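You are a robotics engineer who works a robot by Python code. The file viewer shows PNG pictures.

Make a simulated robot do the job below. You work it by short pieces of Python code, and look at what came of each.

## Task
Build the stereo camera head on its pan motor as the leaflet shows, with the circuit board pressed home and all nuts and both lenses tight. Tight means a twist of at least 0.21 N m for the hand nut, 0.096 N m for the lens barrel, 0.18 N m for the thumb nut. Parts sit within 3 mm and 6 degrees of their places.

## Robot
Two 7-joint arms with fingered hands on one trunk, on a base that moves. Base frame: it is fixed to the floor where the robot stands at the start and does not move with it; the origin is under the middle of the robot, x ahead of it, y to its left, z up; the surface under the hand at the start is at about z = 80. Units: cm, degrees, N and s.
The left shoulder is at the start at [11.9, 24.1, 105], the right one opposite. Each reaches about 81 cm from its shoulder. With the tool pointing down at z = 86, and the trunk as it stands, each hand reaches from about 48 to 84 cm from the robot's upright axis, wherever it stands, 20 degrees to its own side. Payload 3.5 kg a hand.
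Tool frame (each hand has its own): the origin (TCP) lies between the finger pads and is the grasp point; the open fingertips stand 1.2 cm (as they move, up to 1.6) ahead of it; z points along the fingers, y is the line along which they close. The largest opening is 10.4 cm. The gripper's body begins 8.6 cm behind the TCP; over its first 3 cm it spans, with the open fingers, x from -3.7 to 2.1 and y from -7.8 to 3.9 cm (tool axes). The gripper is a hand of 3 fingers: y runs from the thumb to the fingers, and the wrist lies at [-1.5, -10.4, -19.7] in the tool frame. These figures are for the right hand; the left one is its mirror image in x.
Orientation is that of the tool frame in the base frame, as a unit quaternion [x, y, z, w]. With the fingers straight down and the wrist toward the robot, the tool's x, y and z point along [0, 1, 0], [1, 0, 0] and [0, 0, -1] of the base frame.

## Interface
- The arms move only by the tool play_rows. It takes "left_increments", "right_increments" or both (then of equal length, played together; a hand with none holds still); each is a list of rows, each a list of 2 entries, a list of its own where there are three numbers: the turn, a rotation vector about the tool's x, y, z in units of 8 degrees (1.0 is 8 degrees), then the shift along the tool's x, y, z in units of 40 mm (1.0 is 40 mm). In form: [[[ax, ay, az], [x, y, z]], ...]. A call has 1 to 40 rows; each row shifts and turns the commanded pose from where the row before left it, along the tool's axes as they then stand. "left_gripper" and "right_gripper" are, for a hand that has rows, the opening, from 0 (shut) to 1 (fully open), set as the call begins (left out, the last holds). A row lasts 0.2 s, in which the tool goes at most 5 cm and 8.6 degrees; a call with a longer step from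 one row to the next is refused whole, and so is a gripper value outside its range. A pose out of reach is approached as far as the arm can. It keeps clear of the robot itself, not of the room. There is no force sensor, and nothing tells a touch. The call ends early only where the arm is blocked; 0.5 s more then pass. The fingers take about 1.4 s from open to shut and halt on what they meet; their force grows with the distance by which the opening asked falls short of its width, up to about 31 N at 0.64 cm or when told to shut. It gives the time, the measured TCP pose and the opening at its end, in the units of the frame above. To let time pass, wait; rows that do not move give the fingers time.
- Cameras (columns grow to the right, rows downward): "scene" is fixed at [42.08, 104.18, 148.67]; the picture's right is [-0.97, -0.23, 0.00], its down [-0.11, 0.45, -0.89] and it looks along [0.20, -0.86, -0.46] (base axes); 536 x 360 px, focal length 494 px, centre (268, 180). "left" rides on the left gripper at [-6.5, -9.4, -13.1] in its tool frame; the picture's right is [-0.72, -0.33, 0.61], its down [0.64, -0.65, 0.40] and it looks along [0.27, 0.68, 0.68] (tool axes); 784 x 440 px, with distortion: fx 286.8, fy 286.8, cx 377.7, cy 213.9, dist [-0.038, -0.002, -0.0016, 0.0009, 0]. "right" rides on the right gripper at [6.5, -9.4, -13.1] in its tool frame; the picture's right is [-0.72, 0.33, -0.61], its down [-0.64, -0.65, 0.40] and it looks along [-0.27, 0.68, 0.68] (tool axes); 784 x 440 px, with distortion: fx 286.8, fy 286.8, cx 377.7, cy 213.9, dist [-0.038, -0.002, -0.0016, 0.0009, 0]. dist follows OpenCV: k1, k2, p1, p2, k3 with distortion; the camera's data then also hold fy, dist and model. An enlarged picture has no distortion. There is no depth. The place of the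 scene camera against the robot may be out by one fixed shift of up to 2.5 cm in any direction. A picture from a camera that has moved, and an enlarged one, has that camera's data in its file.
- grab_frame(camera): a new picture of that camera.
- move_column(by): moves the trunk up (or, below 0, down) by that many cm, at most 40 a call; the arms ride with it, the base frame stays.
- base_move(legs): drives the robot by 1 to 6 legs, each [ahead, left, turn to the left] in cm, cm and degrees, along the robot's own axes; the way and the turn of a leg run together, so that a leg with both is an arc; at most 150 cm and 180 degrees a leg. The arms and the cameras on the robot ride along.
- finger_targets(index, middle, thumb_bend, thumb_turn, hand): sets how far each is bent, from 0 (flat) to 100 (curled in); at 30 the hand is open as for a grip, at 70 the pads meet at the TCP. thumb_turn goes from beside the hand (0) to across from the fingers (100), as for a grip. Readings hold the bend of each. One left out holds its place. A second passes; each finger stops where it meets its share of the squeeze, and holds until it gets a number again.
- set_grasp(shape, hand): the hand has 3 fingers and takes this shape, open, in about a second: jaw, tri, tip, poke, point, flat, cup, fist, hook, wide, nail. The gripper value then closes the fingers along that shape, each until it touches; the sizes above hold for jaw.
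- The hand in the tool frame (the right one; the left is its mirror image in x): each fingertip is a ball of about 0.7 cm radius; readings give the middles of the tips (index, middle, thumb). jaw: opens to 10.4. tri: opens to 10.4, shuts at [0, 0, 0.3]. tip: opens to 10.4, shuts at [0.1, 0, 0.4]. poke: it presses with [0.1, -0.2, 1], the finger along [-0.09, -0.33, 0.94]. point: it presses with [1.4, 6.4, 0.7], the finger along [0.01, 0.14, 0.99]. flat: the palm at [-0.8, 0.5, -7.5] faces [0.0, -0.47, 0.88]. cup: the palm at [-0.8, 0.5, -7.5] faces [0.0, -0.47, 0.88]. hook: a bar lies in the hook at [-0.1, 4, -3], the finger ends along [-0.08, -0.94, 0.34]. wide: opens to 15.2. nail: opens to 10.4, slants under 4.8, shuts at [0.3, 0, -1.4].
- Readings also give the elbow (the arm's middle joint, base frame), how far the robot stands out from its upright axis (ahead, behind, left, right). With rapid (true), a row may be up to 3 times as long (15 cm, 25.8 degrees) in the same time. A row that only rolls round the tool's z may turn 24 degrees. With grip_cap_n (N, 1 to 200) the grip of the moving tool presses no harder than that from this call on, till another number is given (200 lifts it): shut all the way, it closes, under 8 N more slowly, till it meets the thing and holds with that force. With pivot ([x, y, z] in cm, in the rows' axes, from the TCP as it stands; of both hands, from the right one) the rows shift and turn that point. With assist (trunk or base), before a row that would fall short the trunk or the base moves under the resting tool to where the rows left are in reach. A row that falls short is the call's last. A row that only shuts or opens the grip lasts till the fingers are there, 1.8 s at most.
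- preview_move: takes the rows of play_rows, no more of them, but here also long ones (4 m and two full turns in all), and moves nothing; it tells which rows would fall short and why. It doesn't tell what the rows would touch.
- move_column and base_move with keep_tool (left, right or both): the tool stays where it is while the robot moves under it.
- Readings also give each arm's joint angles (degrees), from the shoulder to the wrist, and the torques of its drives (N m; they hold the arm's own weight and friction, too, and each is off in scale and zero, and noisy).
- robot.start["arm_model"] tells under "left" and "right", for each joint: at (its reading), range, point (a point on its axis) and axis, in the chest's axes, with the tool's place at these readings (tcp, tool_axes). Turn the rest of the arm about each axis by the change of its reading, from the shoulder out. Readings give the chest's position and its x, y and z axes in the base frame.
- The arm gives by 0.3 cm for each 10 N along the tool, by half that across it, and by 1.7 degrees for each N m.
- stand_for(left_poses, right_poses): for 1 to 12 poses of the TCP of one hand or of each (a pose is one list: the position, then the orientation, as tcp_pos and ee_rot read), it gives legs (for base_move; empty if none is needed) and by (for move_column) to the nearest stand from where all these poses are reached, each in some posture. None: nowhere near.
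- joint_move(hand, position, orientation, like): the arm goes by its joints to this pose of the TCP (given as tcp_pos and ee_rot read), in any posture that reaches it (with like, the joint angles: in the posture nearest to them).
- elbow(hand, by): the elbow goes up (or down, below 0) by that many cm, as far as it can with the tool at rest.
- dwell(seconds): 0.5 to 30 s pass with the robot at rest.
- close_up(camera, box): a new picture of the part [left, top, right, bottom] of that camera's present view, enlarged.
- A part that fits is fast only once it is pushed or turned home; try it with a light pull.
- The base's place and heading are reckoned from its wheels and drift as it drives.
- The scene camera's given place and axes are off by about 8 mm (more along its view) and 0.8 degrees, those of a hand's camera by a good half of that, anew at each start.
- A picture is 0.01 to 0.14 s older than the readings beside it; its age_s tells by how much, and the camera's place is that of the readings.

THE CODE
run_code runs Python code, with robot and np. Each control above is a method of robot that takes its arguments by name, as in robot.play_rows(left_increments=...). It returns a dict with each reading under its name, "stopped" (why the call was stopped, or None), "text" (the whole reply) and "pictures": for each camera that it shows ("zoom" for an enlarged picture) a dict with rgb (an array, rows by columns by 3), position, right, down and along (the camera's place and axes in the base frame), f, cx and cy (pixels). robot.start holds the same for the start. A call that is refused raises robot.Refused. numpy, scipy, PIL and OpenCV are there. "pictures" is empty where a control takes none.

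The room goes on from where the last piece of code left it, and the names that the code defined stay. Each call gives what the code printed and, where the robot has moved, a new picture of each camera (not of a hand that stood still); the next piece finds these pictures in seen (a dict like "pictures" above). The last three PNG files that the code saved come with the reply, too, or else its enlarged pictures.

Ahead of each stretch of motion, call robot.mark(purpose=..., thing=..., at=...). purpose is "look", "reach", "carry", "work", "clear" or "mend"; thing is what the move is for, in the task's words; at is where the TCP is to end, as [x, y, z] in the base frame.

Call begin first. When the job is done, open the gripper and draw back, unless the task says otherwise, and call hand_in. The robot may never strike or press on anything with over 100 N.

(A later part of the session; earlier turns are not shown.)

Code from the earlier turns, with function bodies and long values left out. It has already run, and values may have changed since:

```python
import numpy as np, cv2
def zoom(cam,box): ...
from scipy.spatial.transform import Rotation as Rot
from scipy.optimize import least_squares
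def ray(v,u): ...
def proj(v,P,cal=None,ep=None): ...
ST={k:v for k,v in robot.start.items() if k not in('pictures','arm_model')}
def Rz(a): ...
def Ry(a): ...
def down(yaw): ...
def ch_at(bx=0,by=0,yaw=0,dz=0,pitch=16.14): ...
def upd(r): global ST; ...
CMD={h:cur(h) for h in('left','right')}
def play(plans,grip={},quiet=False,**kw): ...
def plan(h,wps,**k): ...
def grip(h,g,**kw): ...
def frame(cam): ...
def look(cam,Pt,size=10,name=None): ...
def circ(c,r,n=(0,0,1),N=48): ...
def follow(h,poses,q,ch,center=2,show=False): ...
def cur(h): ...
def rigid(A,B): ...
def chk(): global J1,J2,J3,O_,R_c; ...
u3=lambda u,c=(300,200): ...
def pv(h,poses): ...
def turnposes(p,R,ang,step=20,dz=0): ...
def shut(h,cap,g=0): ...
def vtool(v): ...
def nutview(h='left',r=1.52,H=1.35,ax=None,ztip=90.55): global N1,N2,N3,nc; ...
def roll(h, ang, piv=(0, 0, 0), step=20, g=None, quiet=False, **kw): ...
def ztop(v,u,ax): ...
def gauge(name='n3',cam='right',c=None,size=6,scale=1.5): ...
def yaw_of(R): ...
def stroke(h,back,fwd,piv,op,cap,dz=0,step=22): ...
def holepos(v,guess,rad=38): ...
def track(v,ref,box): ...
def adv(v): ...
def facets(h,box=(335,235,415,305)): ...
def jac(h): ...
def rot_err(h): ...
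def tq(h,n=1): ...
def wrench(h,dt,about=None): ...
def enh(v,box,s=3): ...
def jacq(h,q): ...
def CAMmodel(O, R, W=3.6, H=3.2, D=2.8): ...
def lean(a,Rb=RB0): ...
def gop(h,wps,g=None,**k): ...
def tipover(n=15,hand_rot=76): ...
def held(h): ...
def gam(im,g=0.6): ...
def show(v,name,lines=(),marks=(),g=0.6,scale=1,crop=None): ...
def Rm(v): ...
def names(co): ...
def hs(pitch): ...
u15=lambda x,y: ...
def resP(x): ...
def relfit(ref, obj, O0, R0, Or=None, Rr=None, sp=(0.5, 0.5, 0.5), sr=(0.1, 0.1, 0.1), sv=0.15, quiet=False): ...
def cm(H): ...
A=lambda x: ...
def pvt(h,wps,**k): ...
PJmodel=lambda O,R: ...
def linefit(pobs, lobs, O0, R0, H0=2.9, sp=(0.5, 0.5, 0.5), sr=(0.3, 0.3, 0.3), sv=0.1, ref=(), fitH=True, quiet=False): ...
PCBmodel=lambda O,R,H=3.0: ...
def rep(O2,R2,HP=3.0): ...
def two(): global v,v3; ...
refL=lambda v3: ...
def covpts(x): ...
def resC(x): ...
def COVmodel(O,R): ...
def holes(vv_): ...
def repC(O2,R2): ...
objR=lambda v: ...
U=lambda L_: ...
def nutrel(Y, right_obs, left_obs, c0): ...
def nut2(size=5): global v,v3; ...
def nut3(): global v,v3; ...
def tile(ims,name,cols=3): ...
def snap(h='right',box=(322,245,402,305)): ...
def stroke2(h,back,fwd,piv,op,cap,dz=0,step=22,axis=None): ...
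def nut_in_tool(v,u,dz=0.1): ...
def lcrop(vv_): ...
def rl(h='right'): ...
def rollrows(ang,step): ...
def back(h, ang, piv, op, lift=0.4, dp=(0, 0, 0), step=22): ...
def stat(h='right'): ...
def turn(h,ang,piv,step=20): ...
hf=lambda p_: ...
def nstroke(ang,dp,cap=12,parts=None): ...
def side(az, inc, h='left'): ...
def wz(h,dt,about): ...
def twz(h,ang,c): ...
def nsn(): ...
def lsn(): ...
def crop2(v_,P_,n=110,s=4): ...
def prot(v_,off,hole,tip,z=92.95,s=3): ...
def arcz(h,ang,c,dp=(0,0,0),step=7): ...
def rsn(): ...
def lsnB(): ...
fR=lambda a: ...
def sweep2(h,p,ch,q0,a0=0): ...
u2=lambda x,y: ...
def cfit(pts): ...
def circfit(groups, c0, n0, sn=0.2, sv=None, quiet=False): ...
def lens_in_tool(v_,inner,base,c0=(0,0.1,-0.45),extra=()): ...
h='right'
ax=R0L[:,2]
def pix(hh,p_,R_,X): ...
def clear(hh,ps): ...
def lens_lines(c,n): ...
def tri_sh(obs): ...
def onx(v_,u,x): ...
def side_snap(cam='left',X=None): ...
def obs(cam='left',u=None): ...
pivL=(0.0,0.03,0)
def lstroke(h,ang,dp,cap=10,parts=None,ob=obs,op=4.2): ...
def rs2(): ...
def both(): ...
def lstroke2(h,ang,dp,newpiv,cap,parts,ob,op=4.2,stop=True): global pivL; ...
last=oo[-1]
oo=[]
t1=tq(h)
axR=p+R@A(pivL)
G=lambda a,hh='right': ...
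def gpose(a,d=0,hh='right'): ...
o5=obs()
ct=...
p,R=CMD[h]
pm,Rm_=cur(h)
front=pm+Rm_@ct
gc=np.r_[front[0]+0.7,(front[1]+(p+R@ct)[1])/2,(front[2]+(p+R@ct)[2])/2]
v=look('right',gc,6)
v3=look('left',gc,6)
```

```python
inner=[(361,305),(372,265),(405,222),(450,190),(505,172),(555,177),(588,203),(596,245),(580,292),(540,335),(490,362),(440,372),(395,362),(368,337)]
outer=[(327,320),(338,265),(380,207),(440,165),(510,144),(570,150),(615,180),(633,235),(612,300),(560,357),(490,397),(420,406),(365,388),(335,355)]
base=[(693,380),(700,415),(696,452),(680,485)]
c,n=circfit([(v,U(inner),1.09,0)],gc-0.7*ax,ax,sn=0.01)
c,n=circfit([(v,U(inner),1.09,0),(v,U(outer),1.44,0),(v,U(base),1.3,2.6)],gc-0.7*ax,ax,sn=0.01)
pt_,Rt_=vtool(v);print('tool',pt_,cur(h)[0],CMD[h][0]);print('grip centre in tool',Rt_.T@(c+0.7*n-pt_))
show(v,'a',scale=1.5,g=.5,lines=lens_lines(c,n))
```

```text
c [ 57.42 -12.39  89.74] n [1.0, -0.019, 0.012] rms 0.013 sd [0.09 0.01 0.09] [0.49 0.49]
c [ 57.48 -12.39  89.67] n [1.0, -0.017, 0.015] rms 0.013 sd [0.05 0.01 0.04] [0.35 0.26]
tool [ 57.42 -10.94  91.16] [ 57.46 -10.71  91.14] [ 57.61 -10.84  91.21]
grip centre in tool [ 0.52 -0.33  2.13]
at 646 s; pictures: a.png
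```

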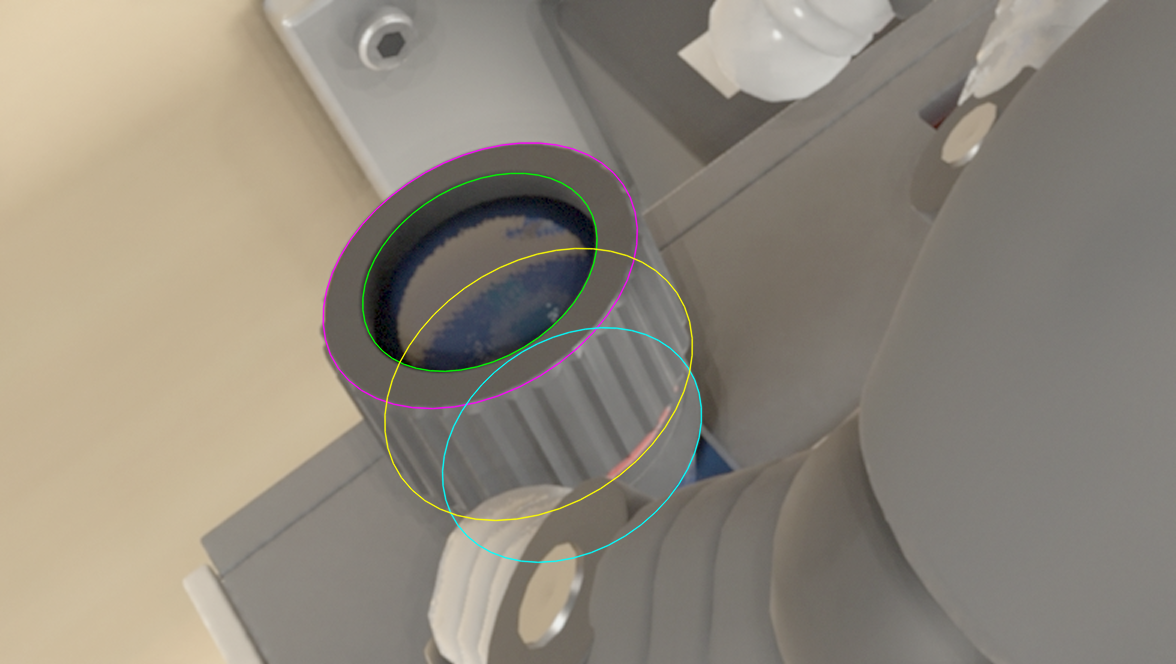

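```python
p,R=CMD[h]
gc=p+R@A([0.53,-0.33,2.1]);print(gc)
robot.mark(purpose='work',thing='lens barrel',at=gpose(55)[0].round(1).tolist())
gop(h,[gpose(55)],g=4.2,v=0.8)
def rs3(): return cv2.resize(np.ascontiguousarray(gam(zoom('right',[360-53,276-30,360+53,276+30])['rgb'],.5)[:440,170:610]),(600,600))
ss=[rs3()]
grip(h,0,grip_cap_n=14,quiet=True)
if ST[h+'_finger_gap']>3.0: grip(h,0,grip_cap_n=14,quiet=True)
stat(h);ss.append(rs3())
def arcx(h,ang,c,step=5):
    p,R=CMD[h];n=max(2,int(np.ceil(abs(ang)/step))+1);k=np.arange(n)+1.;wt=np.minimum(1,np.minimum(k,n+1-k)/2.);s=np.cumsum(wt)/wt.sum()
    Q_=lambda t:Rot.from_rotvec(np.radians(ang*t)*ax).as_matrix()
    return [(c+Q_(t)@(p-c),Q_(t)@R) for t in s]
for a in (8,8):
    play({h:arcx(h,a,gc)},quiet=True);stat(h);ss.append(rs3())
tile(ss,'s',2)
```

```text
[ 58.34 -12.3   89.74]
right t 647.3 tcp [ 57.96 -12.01  89.94] meas-cmd [-0.21  0.1   0.03] [-0.14  0.3   0.12] gap 4.19 q [ 94.  12. -57.  70.  51. -89. -64.] stopped None
t 648.9 gap 2.41 [[0.03, 1.79, 0.41], [-0.92, -0.4, -5.11], [0.01, -1.93, 0.3]] lag -0.24 [ 0.12  0.05 -0.19] tq [ 2.99 -0.14  0.31  0.11]
t 649.8 gap 2.38 [[0.03, 1.79, 0.41], [-0.9, -0.26, -5.8], [-0.14, -1.94, 0.3]] lag -0.40 [ 0.23 -0.01 -0.16] tq [ 3.23 -0.07  0.57  0.11]
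t 650.7 gap 2.26 [[-0.02, 1.9, 0.35], [-0.9, -0.26, -5.8], [-0.18, -1.88, 0.22]] lag -0.08 [ 0.21  0.07 -0.09] tq [2.98 0.1  1.08 0.07]
at 651 s; pictures: scene, right, s.png
```

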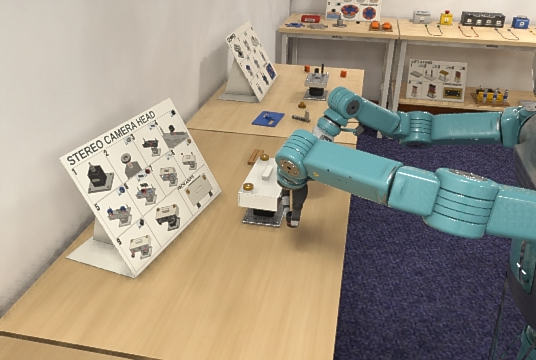

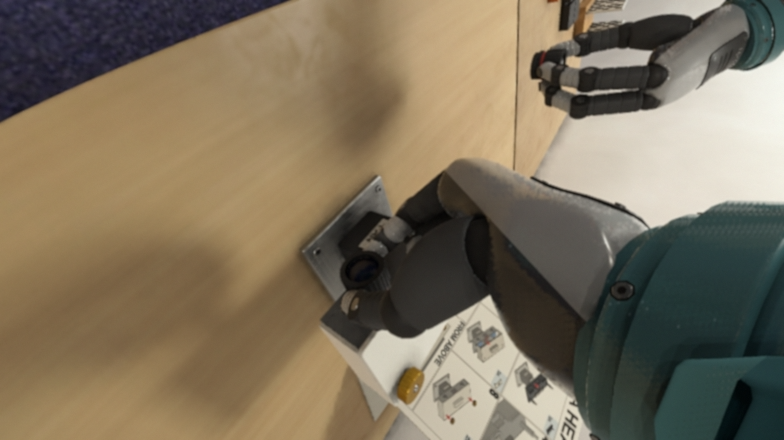

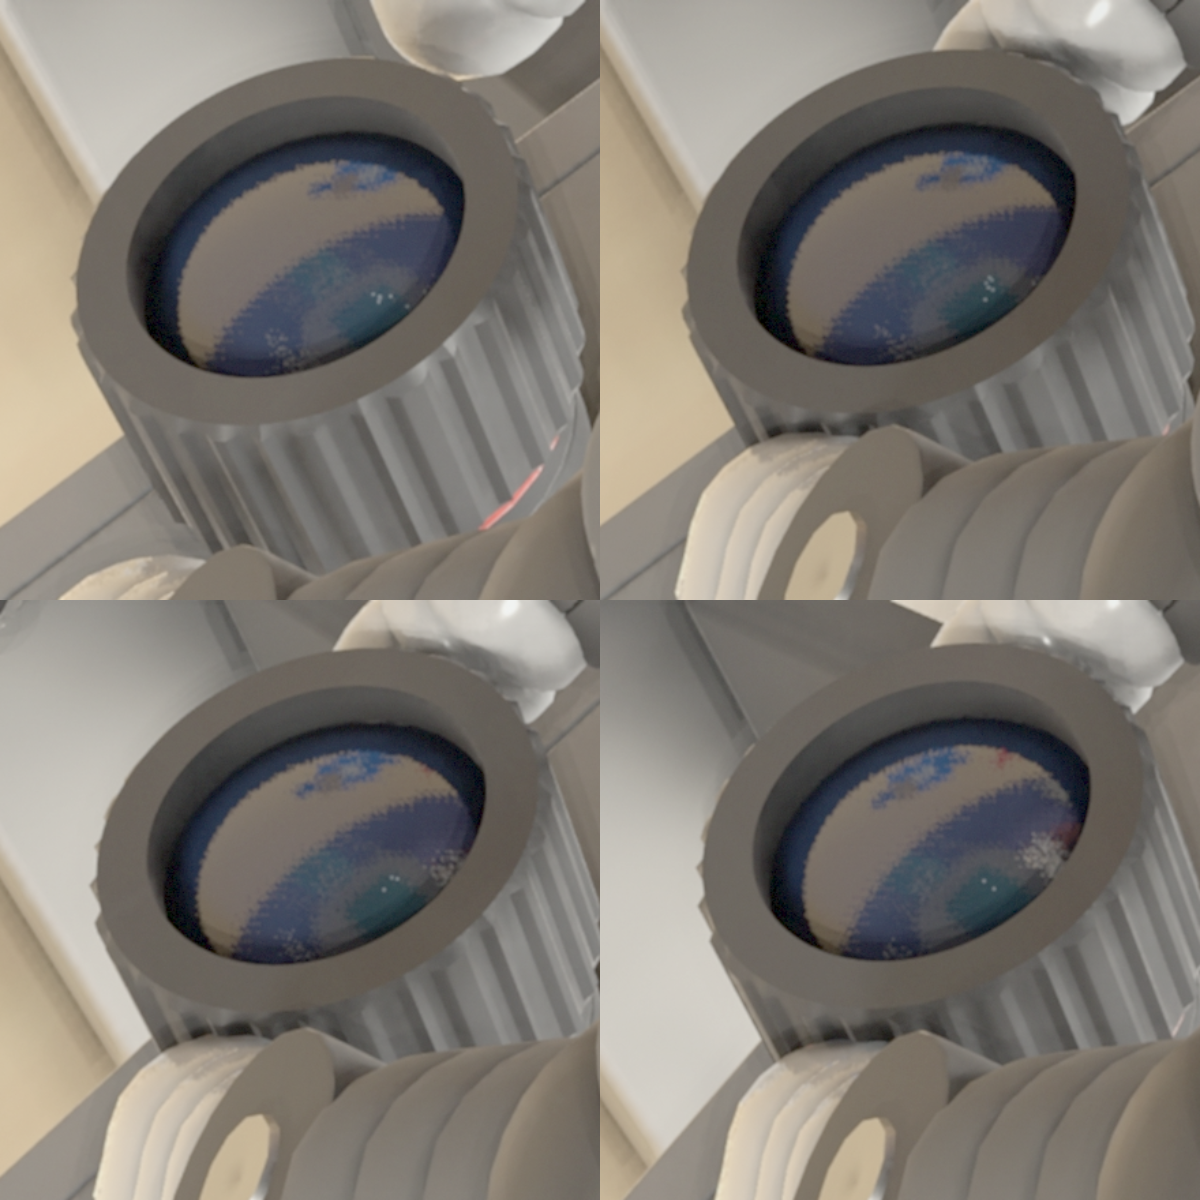

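```python
grip(h,0,grip_cap_n=18,quiet=True);stat(h);ss=[rs3()];so=[obs()]
for a in (7,7):
    play({h:arcx(h,a,gc)},quiet=True);stat(h);ss.append(rs3());so.append(obs())
tile(ss+[cv2.resize(s_,(600,600)) for s_ in so],'s',3)
```

```text
t 651.2 gap 2.29 [[0.04, 1.93, 0.36], [-0.9, -0.26, -5.8], [-0.13, -1.9, 0.29]] lag -0.06 [ 0.04 -0.06 -0.06] tq [3.07 0.2  0.85 0.13]
t 652.0 gap 2.29 [[0.04, 1.93, 0.36], [-0.9, -0.26, -5.8], [-0.21, -1.94, 0.13]] lag -0.15 [ 0.11 -0.07 -0.06] tq [3.79 0.76 1.03 0.3 ]
t 653.0 gap 2.29 [[0.03, 1.86, 0.33], [-0.9, -0.26, -5.8], [0.21, -1.92, 0.35]] lag -0.39 [ 0.22  0.01 -0.01] tq [4.43 0.42 1.16 0.15]
at 653 s; pictures: scene, right, s.png
```

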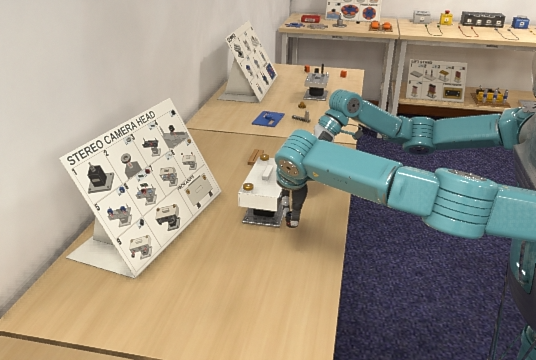

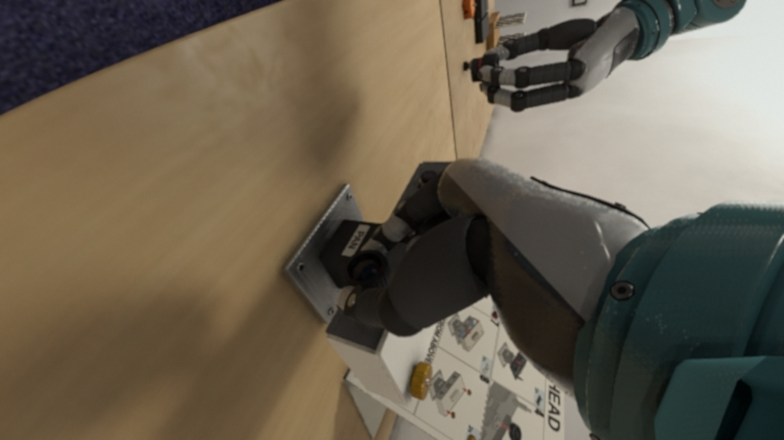

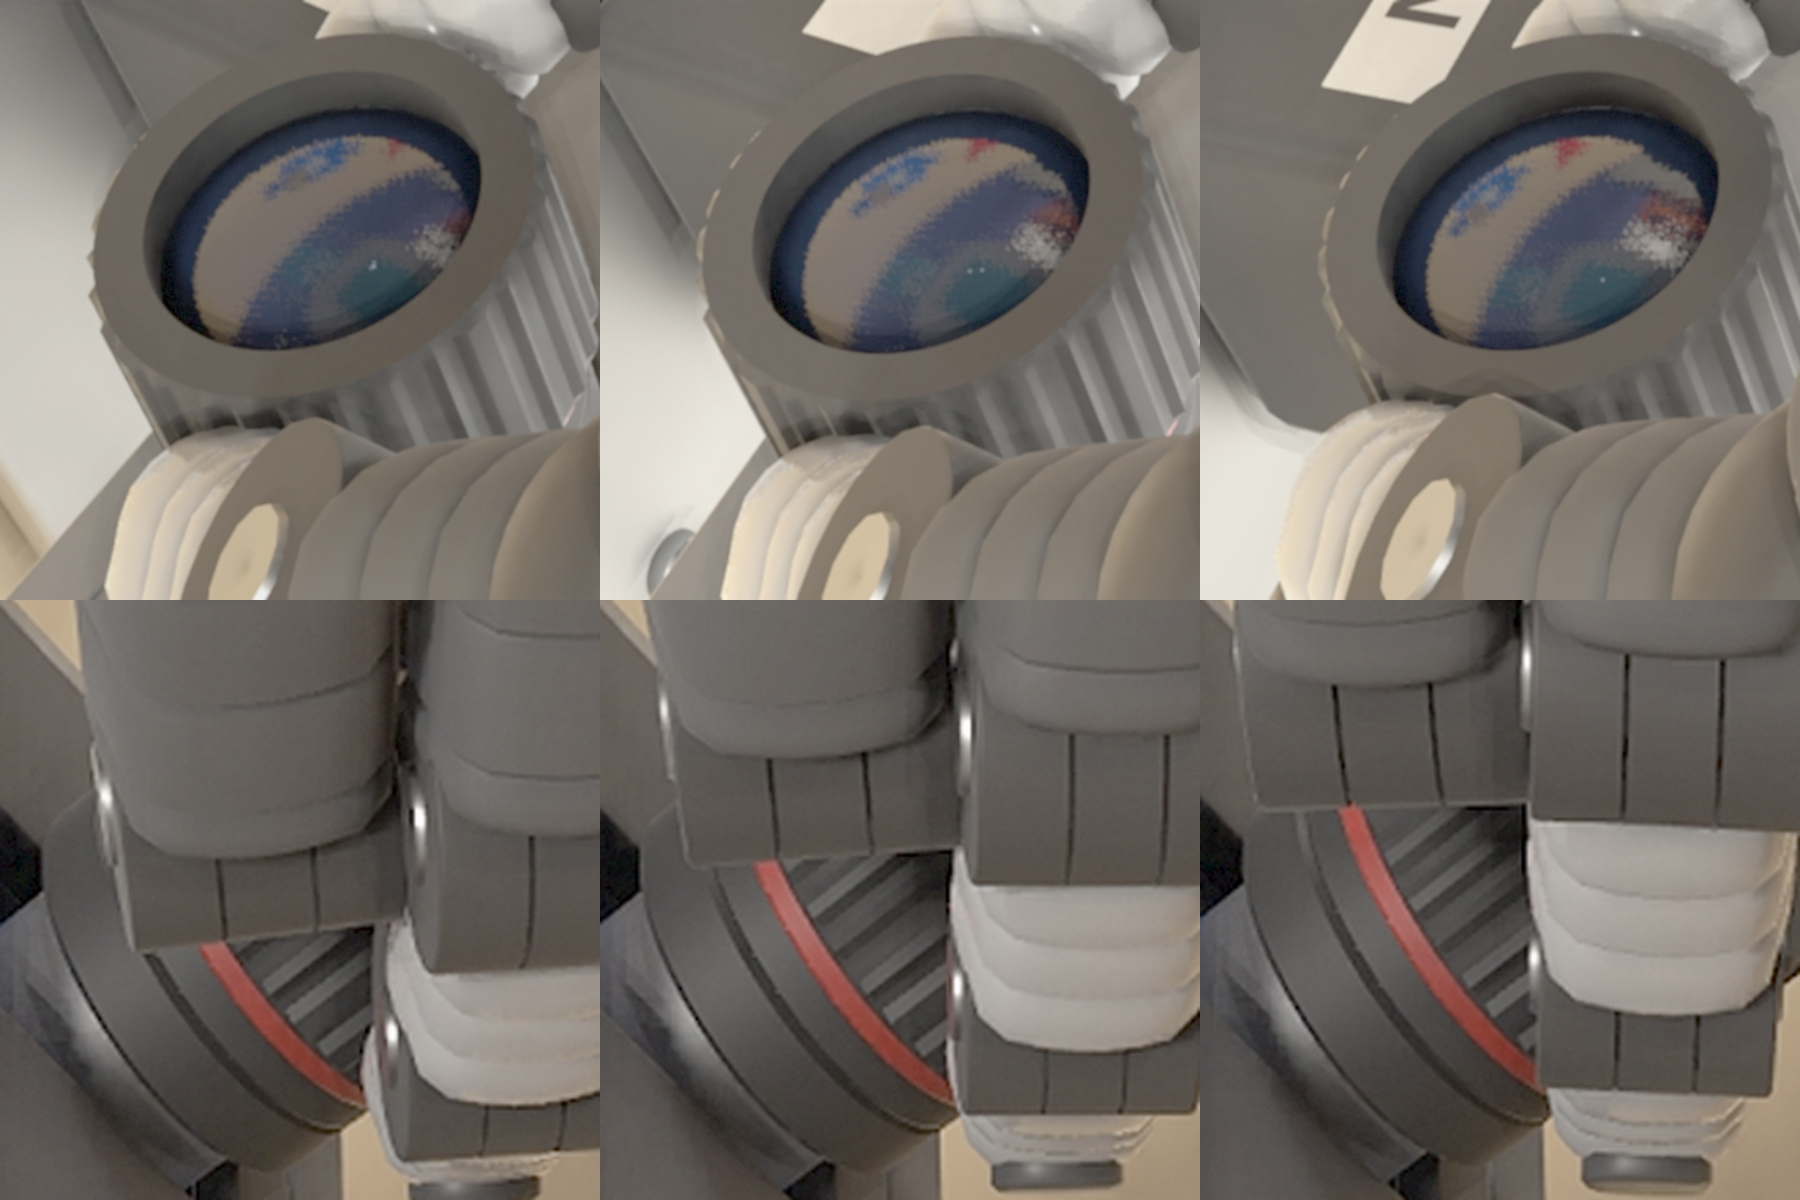

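```python
robot.mark(purpose='clear',thing='lens barrel',at=[55,-21,95])
grip(h,4.6)
p,R=CMD[h]
ML=A([59.72,0.82,89.68])
for tp_,yw in (((55,-21,95),70),((55,-23,94),70),((56,-20,95),75)):
    print(tp_,yw,pix('right',A(tp_),down(yw),ML),pix('right',A(tp_),down(yw),ML-3*ax))
pr=plan('right',[(p-4*R[:,2],R),(A([55,-21,95]),down(70))],v=2,w=6);pv('right',pr)
pre=ML-ax*(2.0+1.96)
p,R=CMD['left']
pl=plan('left',[(A([52.5,9,92]),Rot.from_matrix(np.array([R,fR(0)])).mean().as_matrix()),(pre-2*ax+[0,1.5,0.5],fR(15)),(pre,fR(35))],w=7.5,v=2.5)
print(len(pr),len(pl),follow('left',pl,ST['left_joint angles'],ch_at(-12.55))[:2]);pv('left',pl);clear('left',pl)
```

```text
right t 654.4 tcp [ 58.15 -12.16  89.97] meas-cmd [-0.02  0.06 -0.01] [-0.21 -0.01  0.05] gap 4.67 q [ 82.  22. -41.  78.  64. -76. -64.] stopped None
(55, -21, 95) 70 (np.float64(390.0), np.float64(124.0), np.float64(34.9), array([ 46., -28., 108.])) (np.float64(370.0), np.float64(110.0), np.float64(33.5), array([ 46., -28., 108.]))
(55, -23, 94) 70 (np.float64(395.0), np.float64(109.0), np.float64(35.3), array([ 46., -30., 107.])) (np.float64(376.0), np.float64(94.0), np.float64(33.9), array([ 46., -30., 107.]))
(56, -20, 95) 75 (np.float64(394.0), np.float64(136.0), np.float64(34.5), array([ 47., -27., 108.])) (np.float64(375.0), np.float64(120.0), np.float64(33.3), array([ 47., -27., 108.]))
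every row is in reach
11 24 (array([ 113.85,   -4.19, -114.72,   81.05,   44.43,  -88.94, -104.74]), np.float64(3.709533787208725e-14))
every row is in reach
min z, max x [(98.6, 48.0), (91.8, 58.1), (85.3, 57.1), (85.3, 57.3), (88.4, 59.2), (91.8, 55.2), (89.3, 57.5)]
at 654 s; pictures: scene, right
```

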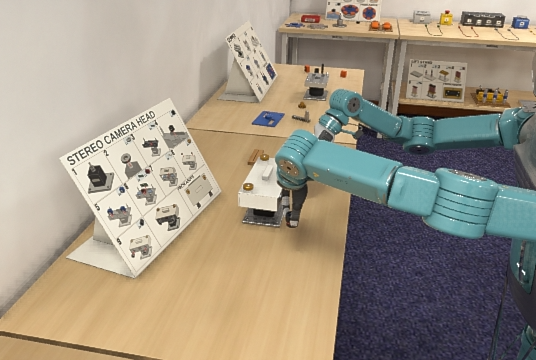

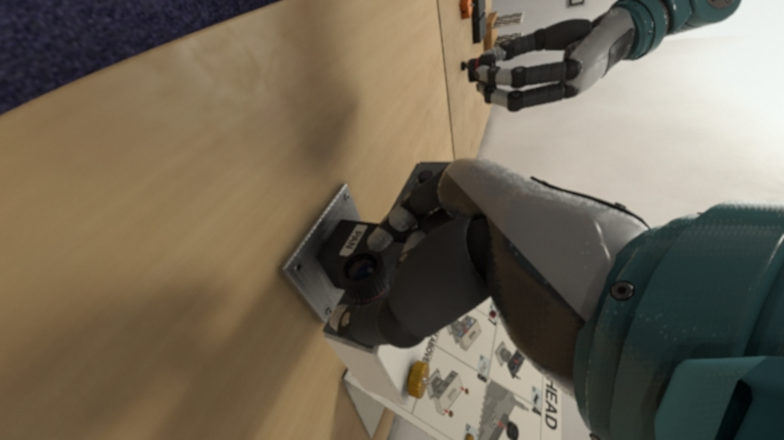

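```python
h='left'
robot.mark(purpose='carry',thing='lens barrel',at=pre.round(1).tolist())
play({'right':pr,'left':pl})
v3=look('left',ML-ax*1.6,5);v=look('right',ML-ax*1.6,5)
show(v3,'a',scale=1.5,g=.5);show(v,'b',scale=1.5,g=.5)
```

```text
right t 660.4 tcp [ 54.87 -20.9   95.  ] meas-cmd [-0.13  0.1   0.  ] [-0.19  0.27 -0.33] gap 4.7 q [ 96.  22. -35.  51.  76. -98. -48.] stopped None
left t 660.4 tcp [55.84  0.92 89.59] meas-cmd [ 0.08 -0.   -0.09] [-0.16  0.16 -0.  ] gap 2.26 q [ 115.   -4. -116.   82.   46.  -89. -104.] stopped None
at 660 s; pictures: scene, right, left, a.png, b.png
```

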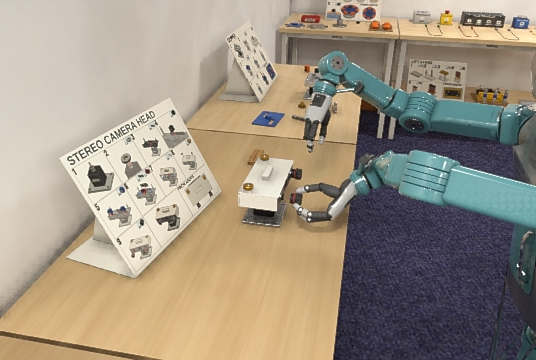

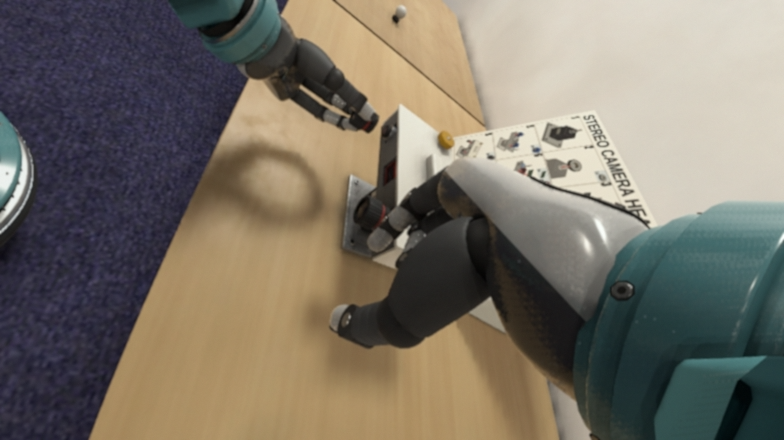

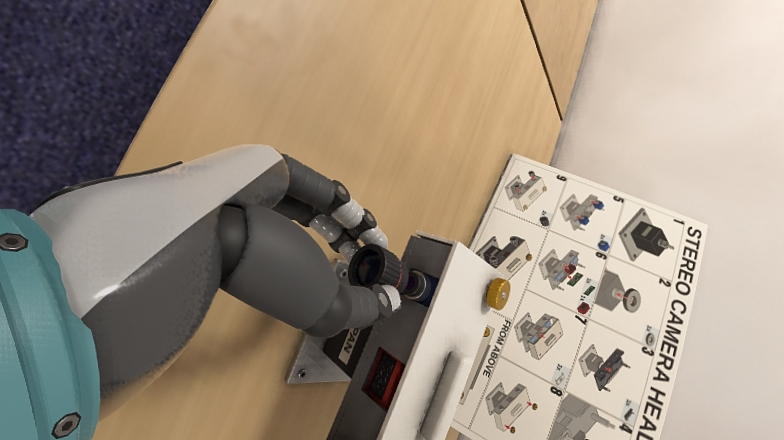

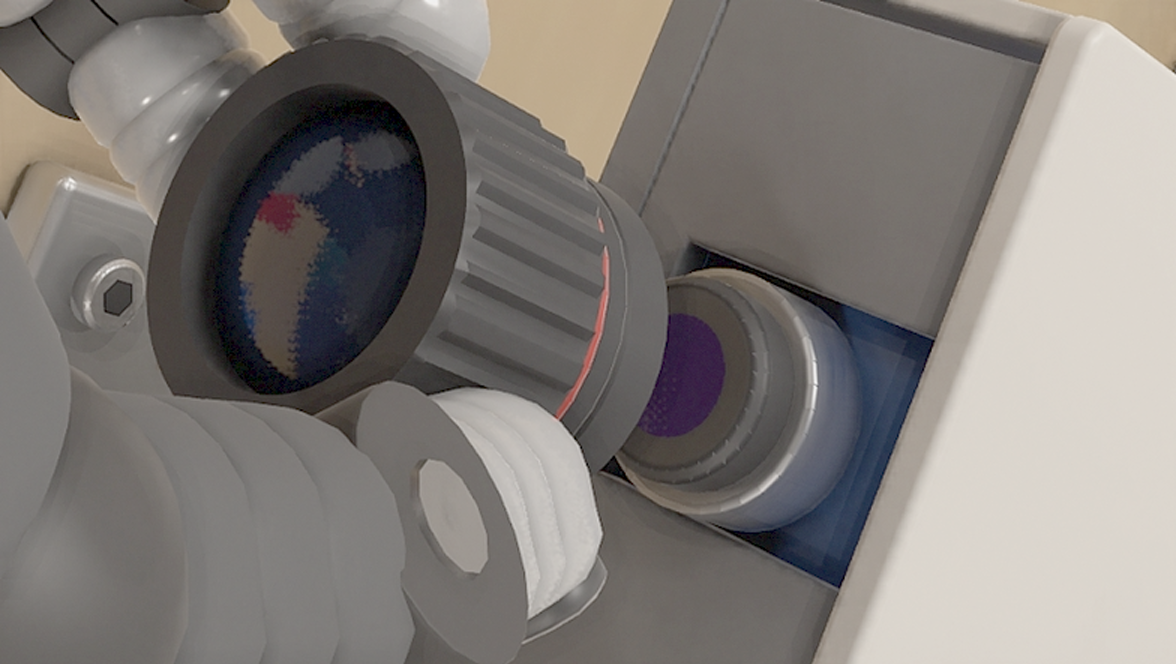

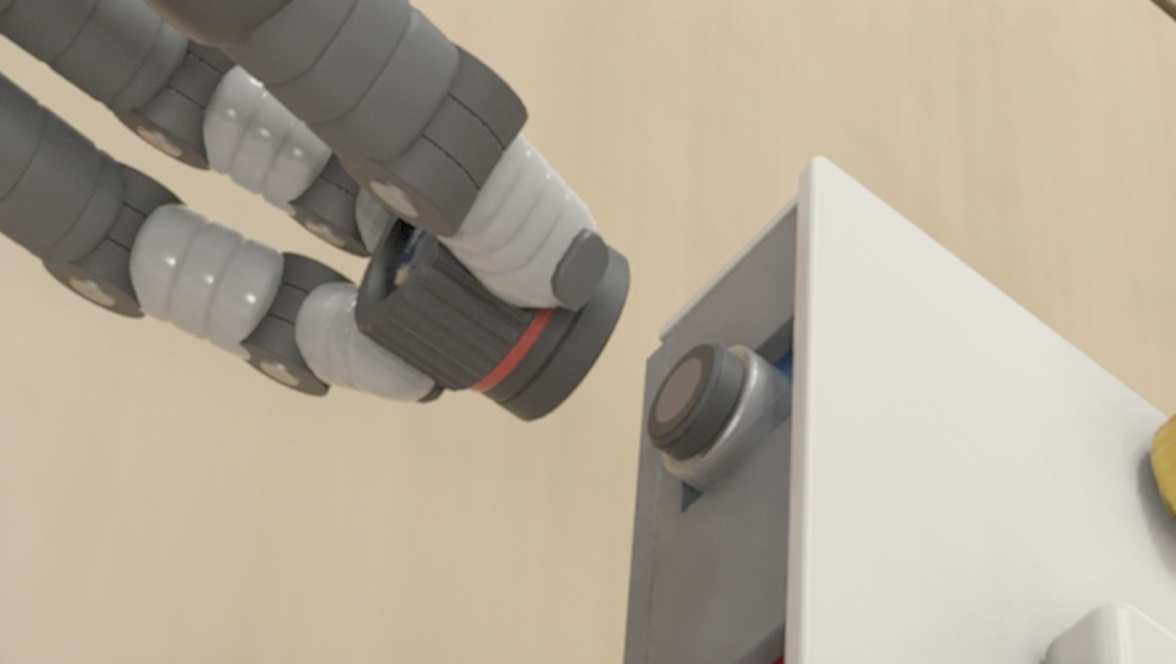

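```python
inner=[(181,275),(190,215),(220,155),(265,108),(315,86),(365,87),(405,115),(426,175),(422,240),(397,305),(355,360),(305,390),(255,391),(210,365),(187,325)]
base=[(612,190),(648,232),(666,290),(665,350),(645,410),(615,453)]
ctL,ntL=lens_in_tool(v3,inner,base)
pt_,Rt_=vtool(v3);cL=pt_+Rt_@ctL;nL=Rt_@ntL;rear=cL+2.6*nL
def shift_of(v_,us,r_,c,n):
    # small shift of this picture, across the line of sight, that puts the circle on the pixels
    o,_=ray(v_,us[0]);d=(c-o)/np.linalg.norm(c-o);a=np.cross(d,[0,0,1]);a/=np.linalg.norm(a);b=np.cross(d,a)
    def res(x):
        ring=proj(v_,np.array(circ(c+x[0]*a+x[1]*b,r_,n,720)));return [np.linalg.norm(ring-A(u),axis=1).min() for u in us]
    s=min((least_squares(res,x0,diff_step=None,x_scale=.05,jac=lambda x:np.array([(A(res(x+2e-3*e))-A(res(x-2e-3*e)))/4e-3 for e in np.eye(2)]).T) for x0 in ([0,0],[.1,.1],[-.1,.1],[.1,-.1],[-.1,-.1])),key=lambda s:s.cost)
    return s.x[0]*a+s.x[1]*b,np.sqrt(2*s.cost/len(us))
sh,e_=shift_of(v,U([(624,258),(630,280),(620,320),(598,360),(570,396),(545,416),(528,421)]),1.3,rear,nL);print('shift',sh,e_)
Mx,e_=tri_sh([(v3,u15(672,375),np.zeros(3)),(v,u15(678,391),sh)]);print('mount',Mx,e_,'rear',rear,'diff',Mx-rear)
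wm=(onx(v3,u15(935,340),60.7)+onx(v3,u15(838,588),60.7))/2;print('window mid',wm)
show(v3,'a',scale=1.5,g=.5,lines=lens_lines(cL,nL)+[circ(Mx,.5,ax),circ(Mx,.72,ax)]);show(v,'b',scale=1.5,g=.5,lines=lens_lines(cL+sh,nL)+[circ(Mx+sh,.5,ax),circ(Mx+sh,.72,ax)])
```

```text
c [55.01  0.74 89.51] n [0.999, -0.048, 0.008] rms 0.006 sd [0.05 0.01 0.04] [0.44 0.38]
front in tool [-0.02 -0.06 -0.68] axis [0.011, -0.019, 1.0] rear [ 0.01 -0.11  1.92]
shift [ 0.29 -0.05  0.12] 1.362077840681433
mount [59.33  0.77 89.7 ] [0.013, 0.013] rear [57.6   0.62 89.53] diff [1.73 0.15 0.16]
window mid [60.7   0.8  90.97]
at 660 s; pictures: a.png, b.png
```

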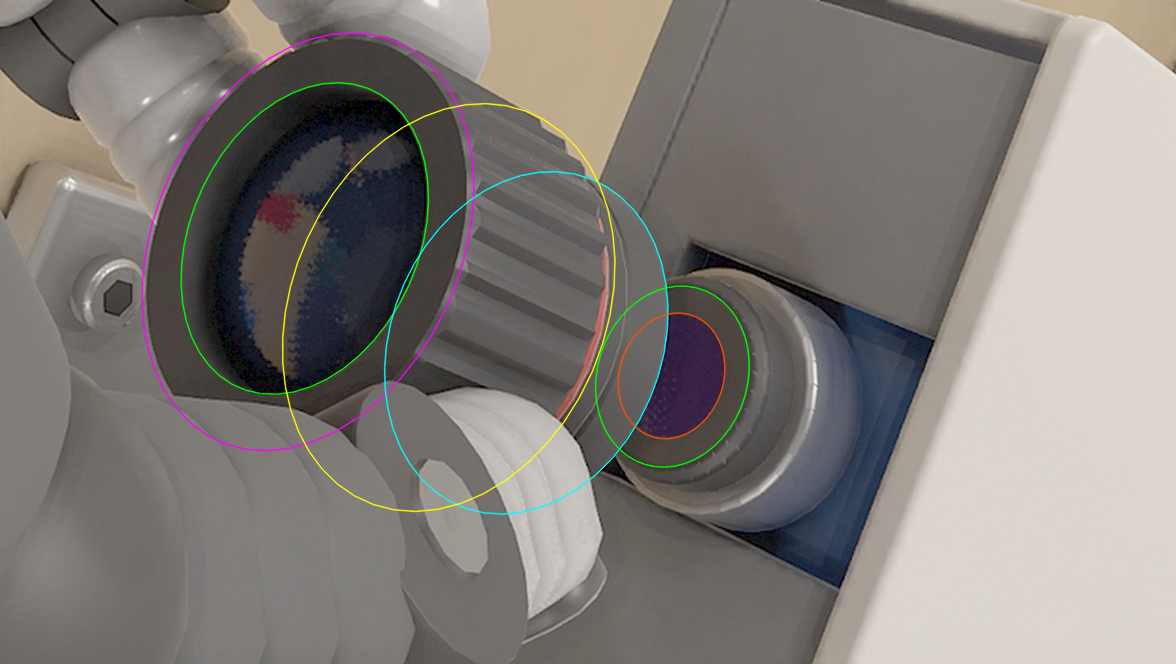

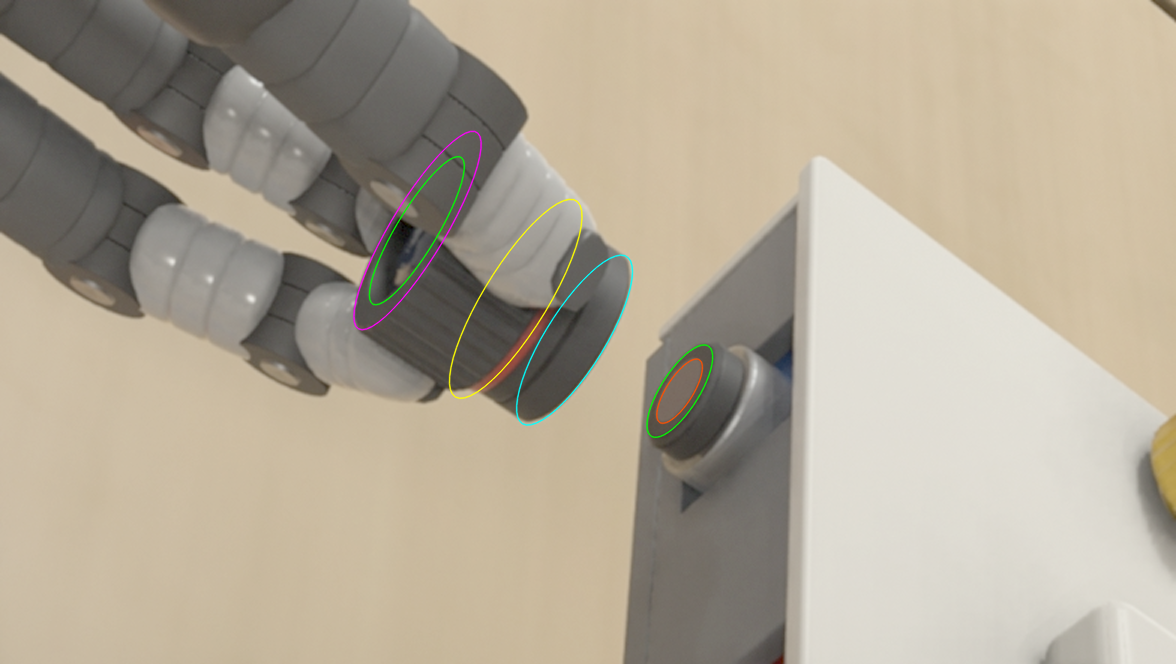

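```python
vprev,v3prev=v,v3
p,R=CMD[h]
gop(h,[(p+A([1.43,0.15,0.16]),R)],v=0.6)
v3=look('left',ML-ax*1.0,5);v=look('right',ML-ax*1.0,5)
show(v3,'a',scale=1.5,g=.5);show(v,'b',scale=1.5,g=.5)
```

```text
left t 661.9 tcp [57.33  1.   89.75] meas-cmd [ 0.14 -0.07 -0.09] [-0.09  0.12 -0.07] gap 2.26 q [ 109.   -2. -109.   78.   39.  -90. -110.] stopped None
at 662 s; pictures: scene, left, a.png, b.png
```

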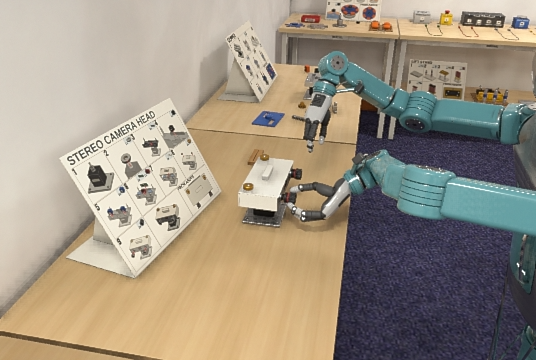

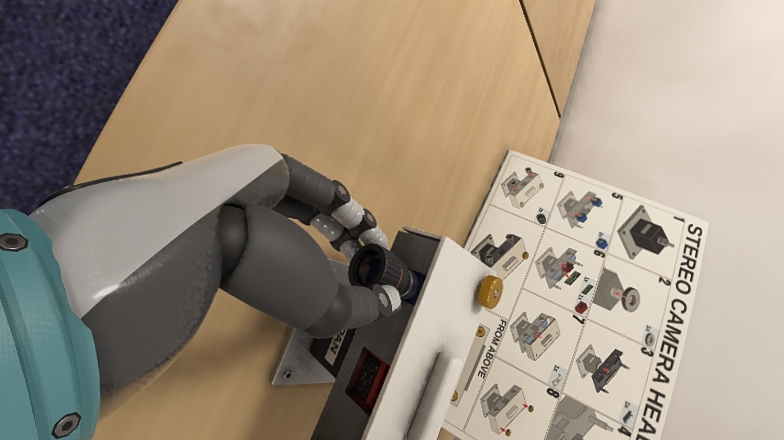

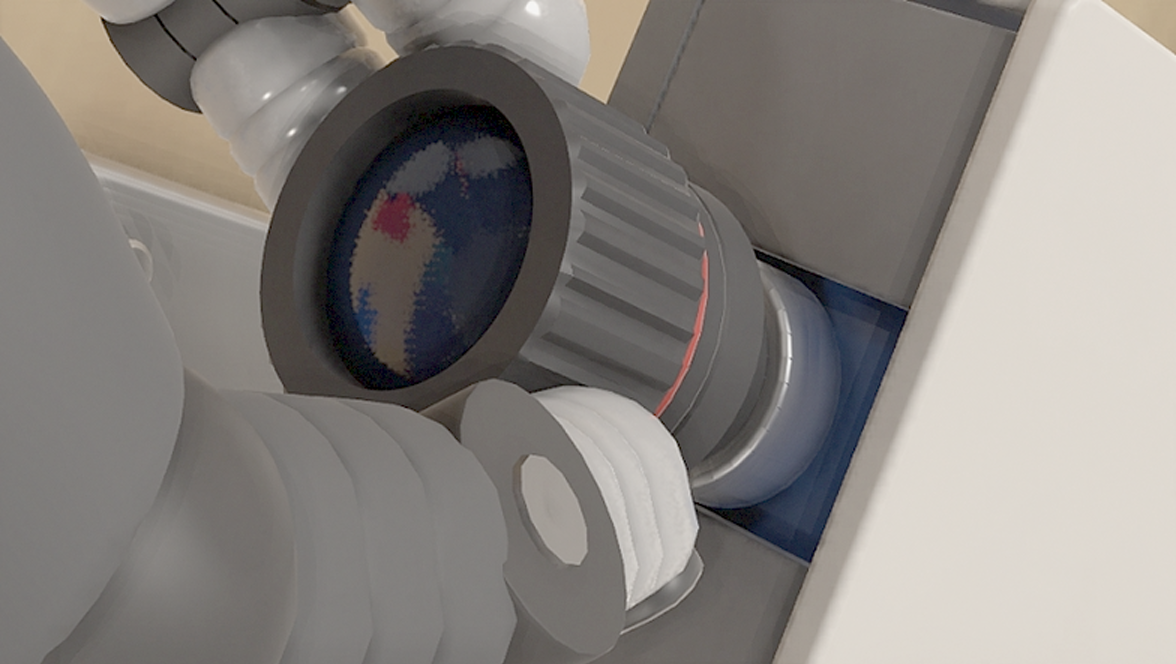

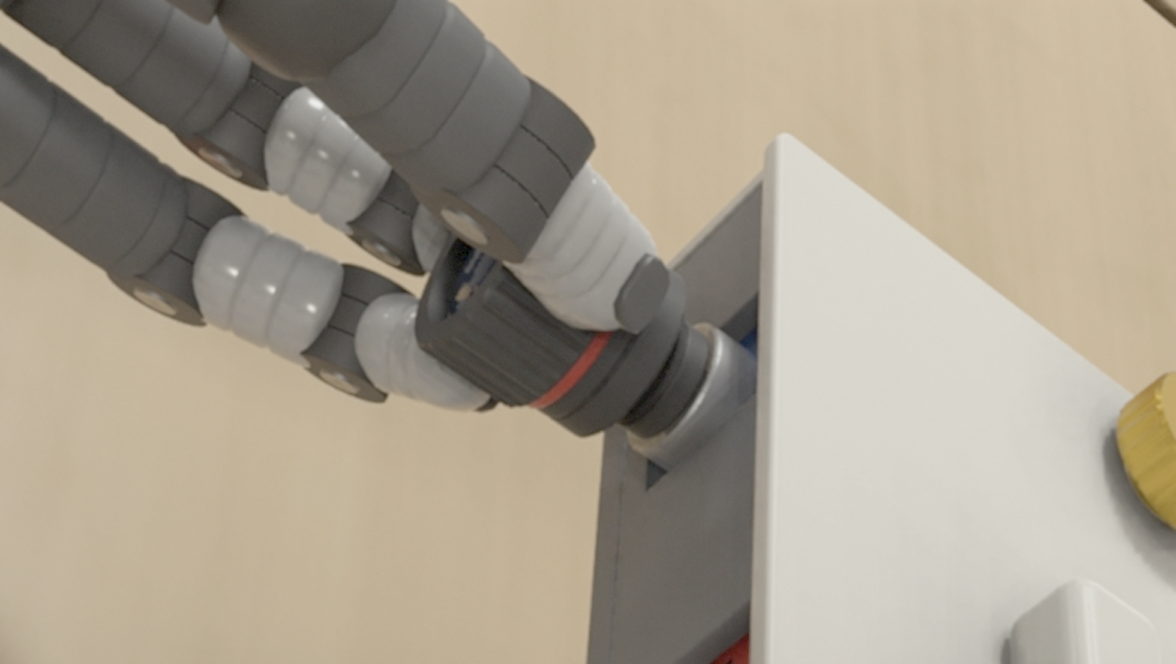

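```python
pt_,Rt_=vtool(v3);cL=pt_+Rt_@ctL;nL=Rt_@ntL;rear2=cL+2.6*nL
wm2=(onx(v3,u15(909,309),60.7)+onx(v3,u15(810,563),60.7))/2
dy=(wm2[1]-rear2[1])-(wm[1]-Mx[1]);print('window',wm2,'rear',rear2,'dy',dy)
J=np.array([proj(v,rear2+0.1*e)[0]-proj(v,rear2)[0] for e in np.eye(3)]).T*15;print(J)
# right picture: head moved by the crop (820,156)->(784,133); lens bottom corner (528,421)->(584,436)
dpx=A([584-528,436-421])-A([784-820,133-156])
my=(Mx-rear)[1]-dy
mv=np.linalg.solve(J[:,[0,2]],dpx-J[:,1]*my);print('moved',mv[0],my,mv[1],'left',(Mx-rear)-A([mv[0],my,mv[1]]))
```

```text
window [60.7   0.9  90.99] rear [59.14  0.88 89.65] dy -0.005157175452361051
[[ 56.01   3.15  44.95]
 [ 37.37 -48.03 -43.89]]
moved 1.4643504294196878 0.15532019789064067 0.21113573439238273 left [ 0.26 -0.01 -0.05]
at 662 s; pictures: none, as the robot has not moved
```

```python
p,R=CMD[h];tb=tq(h)
robot.mark(purpose='work',thing='lens barrel',at=(p+[0.65,0,0]).round(1).tolist())
uRs=proj(frame('right'),ML-ax*0.9)[0]
obsR=lambda:obs('right',uRs)
o0=obsR()
gop(h,[(p+0.65*ax+[0,0,-0.04],R)],v=0.2)
wrench(h,tq(h)-tb)
o1=obsR();tile([o0,o1],'s',2)
```

```text
left t 663.1 tcp [57.88  0.89 89.64] meas-cmd [ 0.04 -0.17 -0.16] [-0.09  0.12 -0.07] gap 2.26 q [ 105.   -2. -103.   76.   33.  -92. -115.] stopped None
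F [ 1.65 -1.5  -0.58] M [ 0.   -0.08 -0.  ] twist about tool z 0.01 +- 0.08 res [-0.32  0.06  0.11  0.05 -0.09 -0.02  0.  ]
at 663 s; pictures: scene, left, s.png
```

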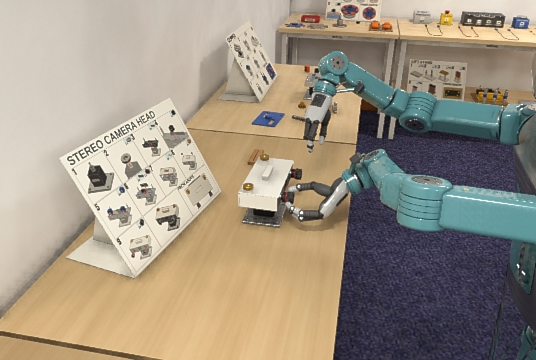

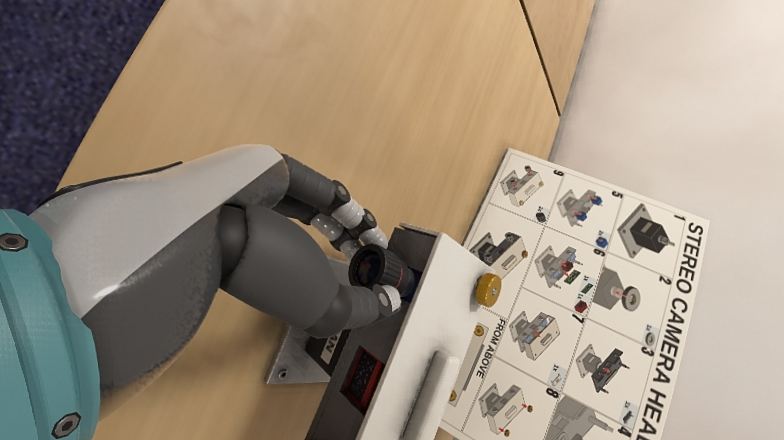

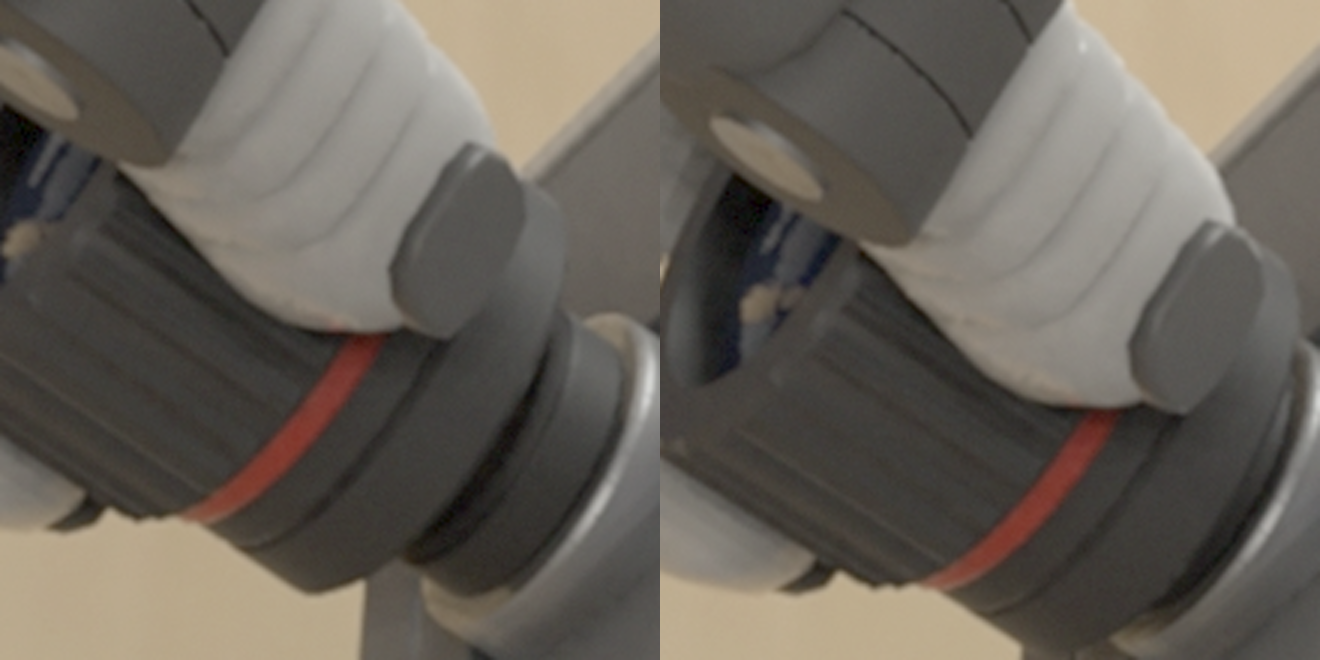

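```python
pivL=(0.0,0.0,0)
p,R=CMD[h]
rows=rollrows(80,16)
print(robot.preview_move(left_increments=rows,pivot=list(pivL))['text'].split('\n')[0])
ps=[(p+0.1*ax*min(1,(i+1)/2),R@Rz(a)) for i,a in enumerate(np.cumsum([r_[0][2]*8 for r_ in rows]))]
play({h:ps},quiet=True);stat(h);o2=obsR();tb=tq(h)
p,R=CMD[h]
gop(h,[(p-0.42*ax,R)],v=0.25)
wrench(h,tq(h)-tb)
o3=obsR();tile([o1,o2,o3],'s',3)
```

```text
every row is in reach
t 664.7 gap 2.33 [[-0.92, 1.68, 0.45], [0.79, 1.71, 0.27], [0.06, -1.97, 0.26]] lag 0.42 [ 0.04  0.08 -0.14] tq [-0.28 -0.87  0.36 -0.2 ]
left t 665.4 tcp [57.71  1.07 89.79] meas-cmd [ 0.19  0.   -0.01] [ 0.08  0.02 -0.12] gap 2.3 q [  95.  -13. -122.   57.    0. -110. -173.] stopped None
F [-5.6   2.26  0.56] M [-0.05 -0.05 -0.1 ] twist about tool z -0.05 +- 0.08 res [-0.07  0.41  0.05  0.28 -0.08  0.01  0.  ]
at 665 s; pictures: scene, left, s.png
```

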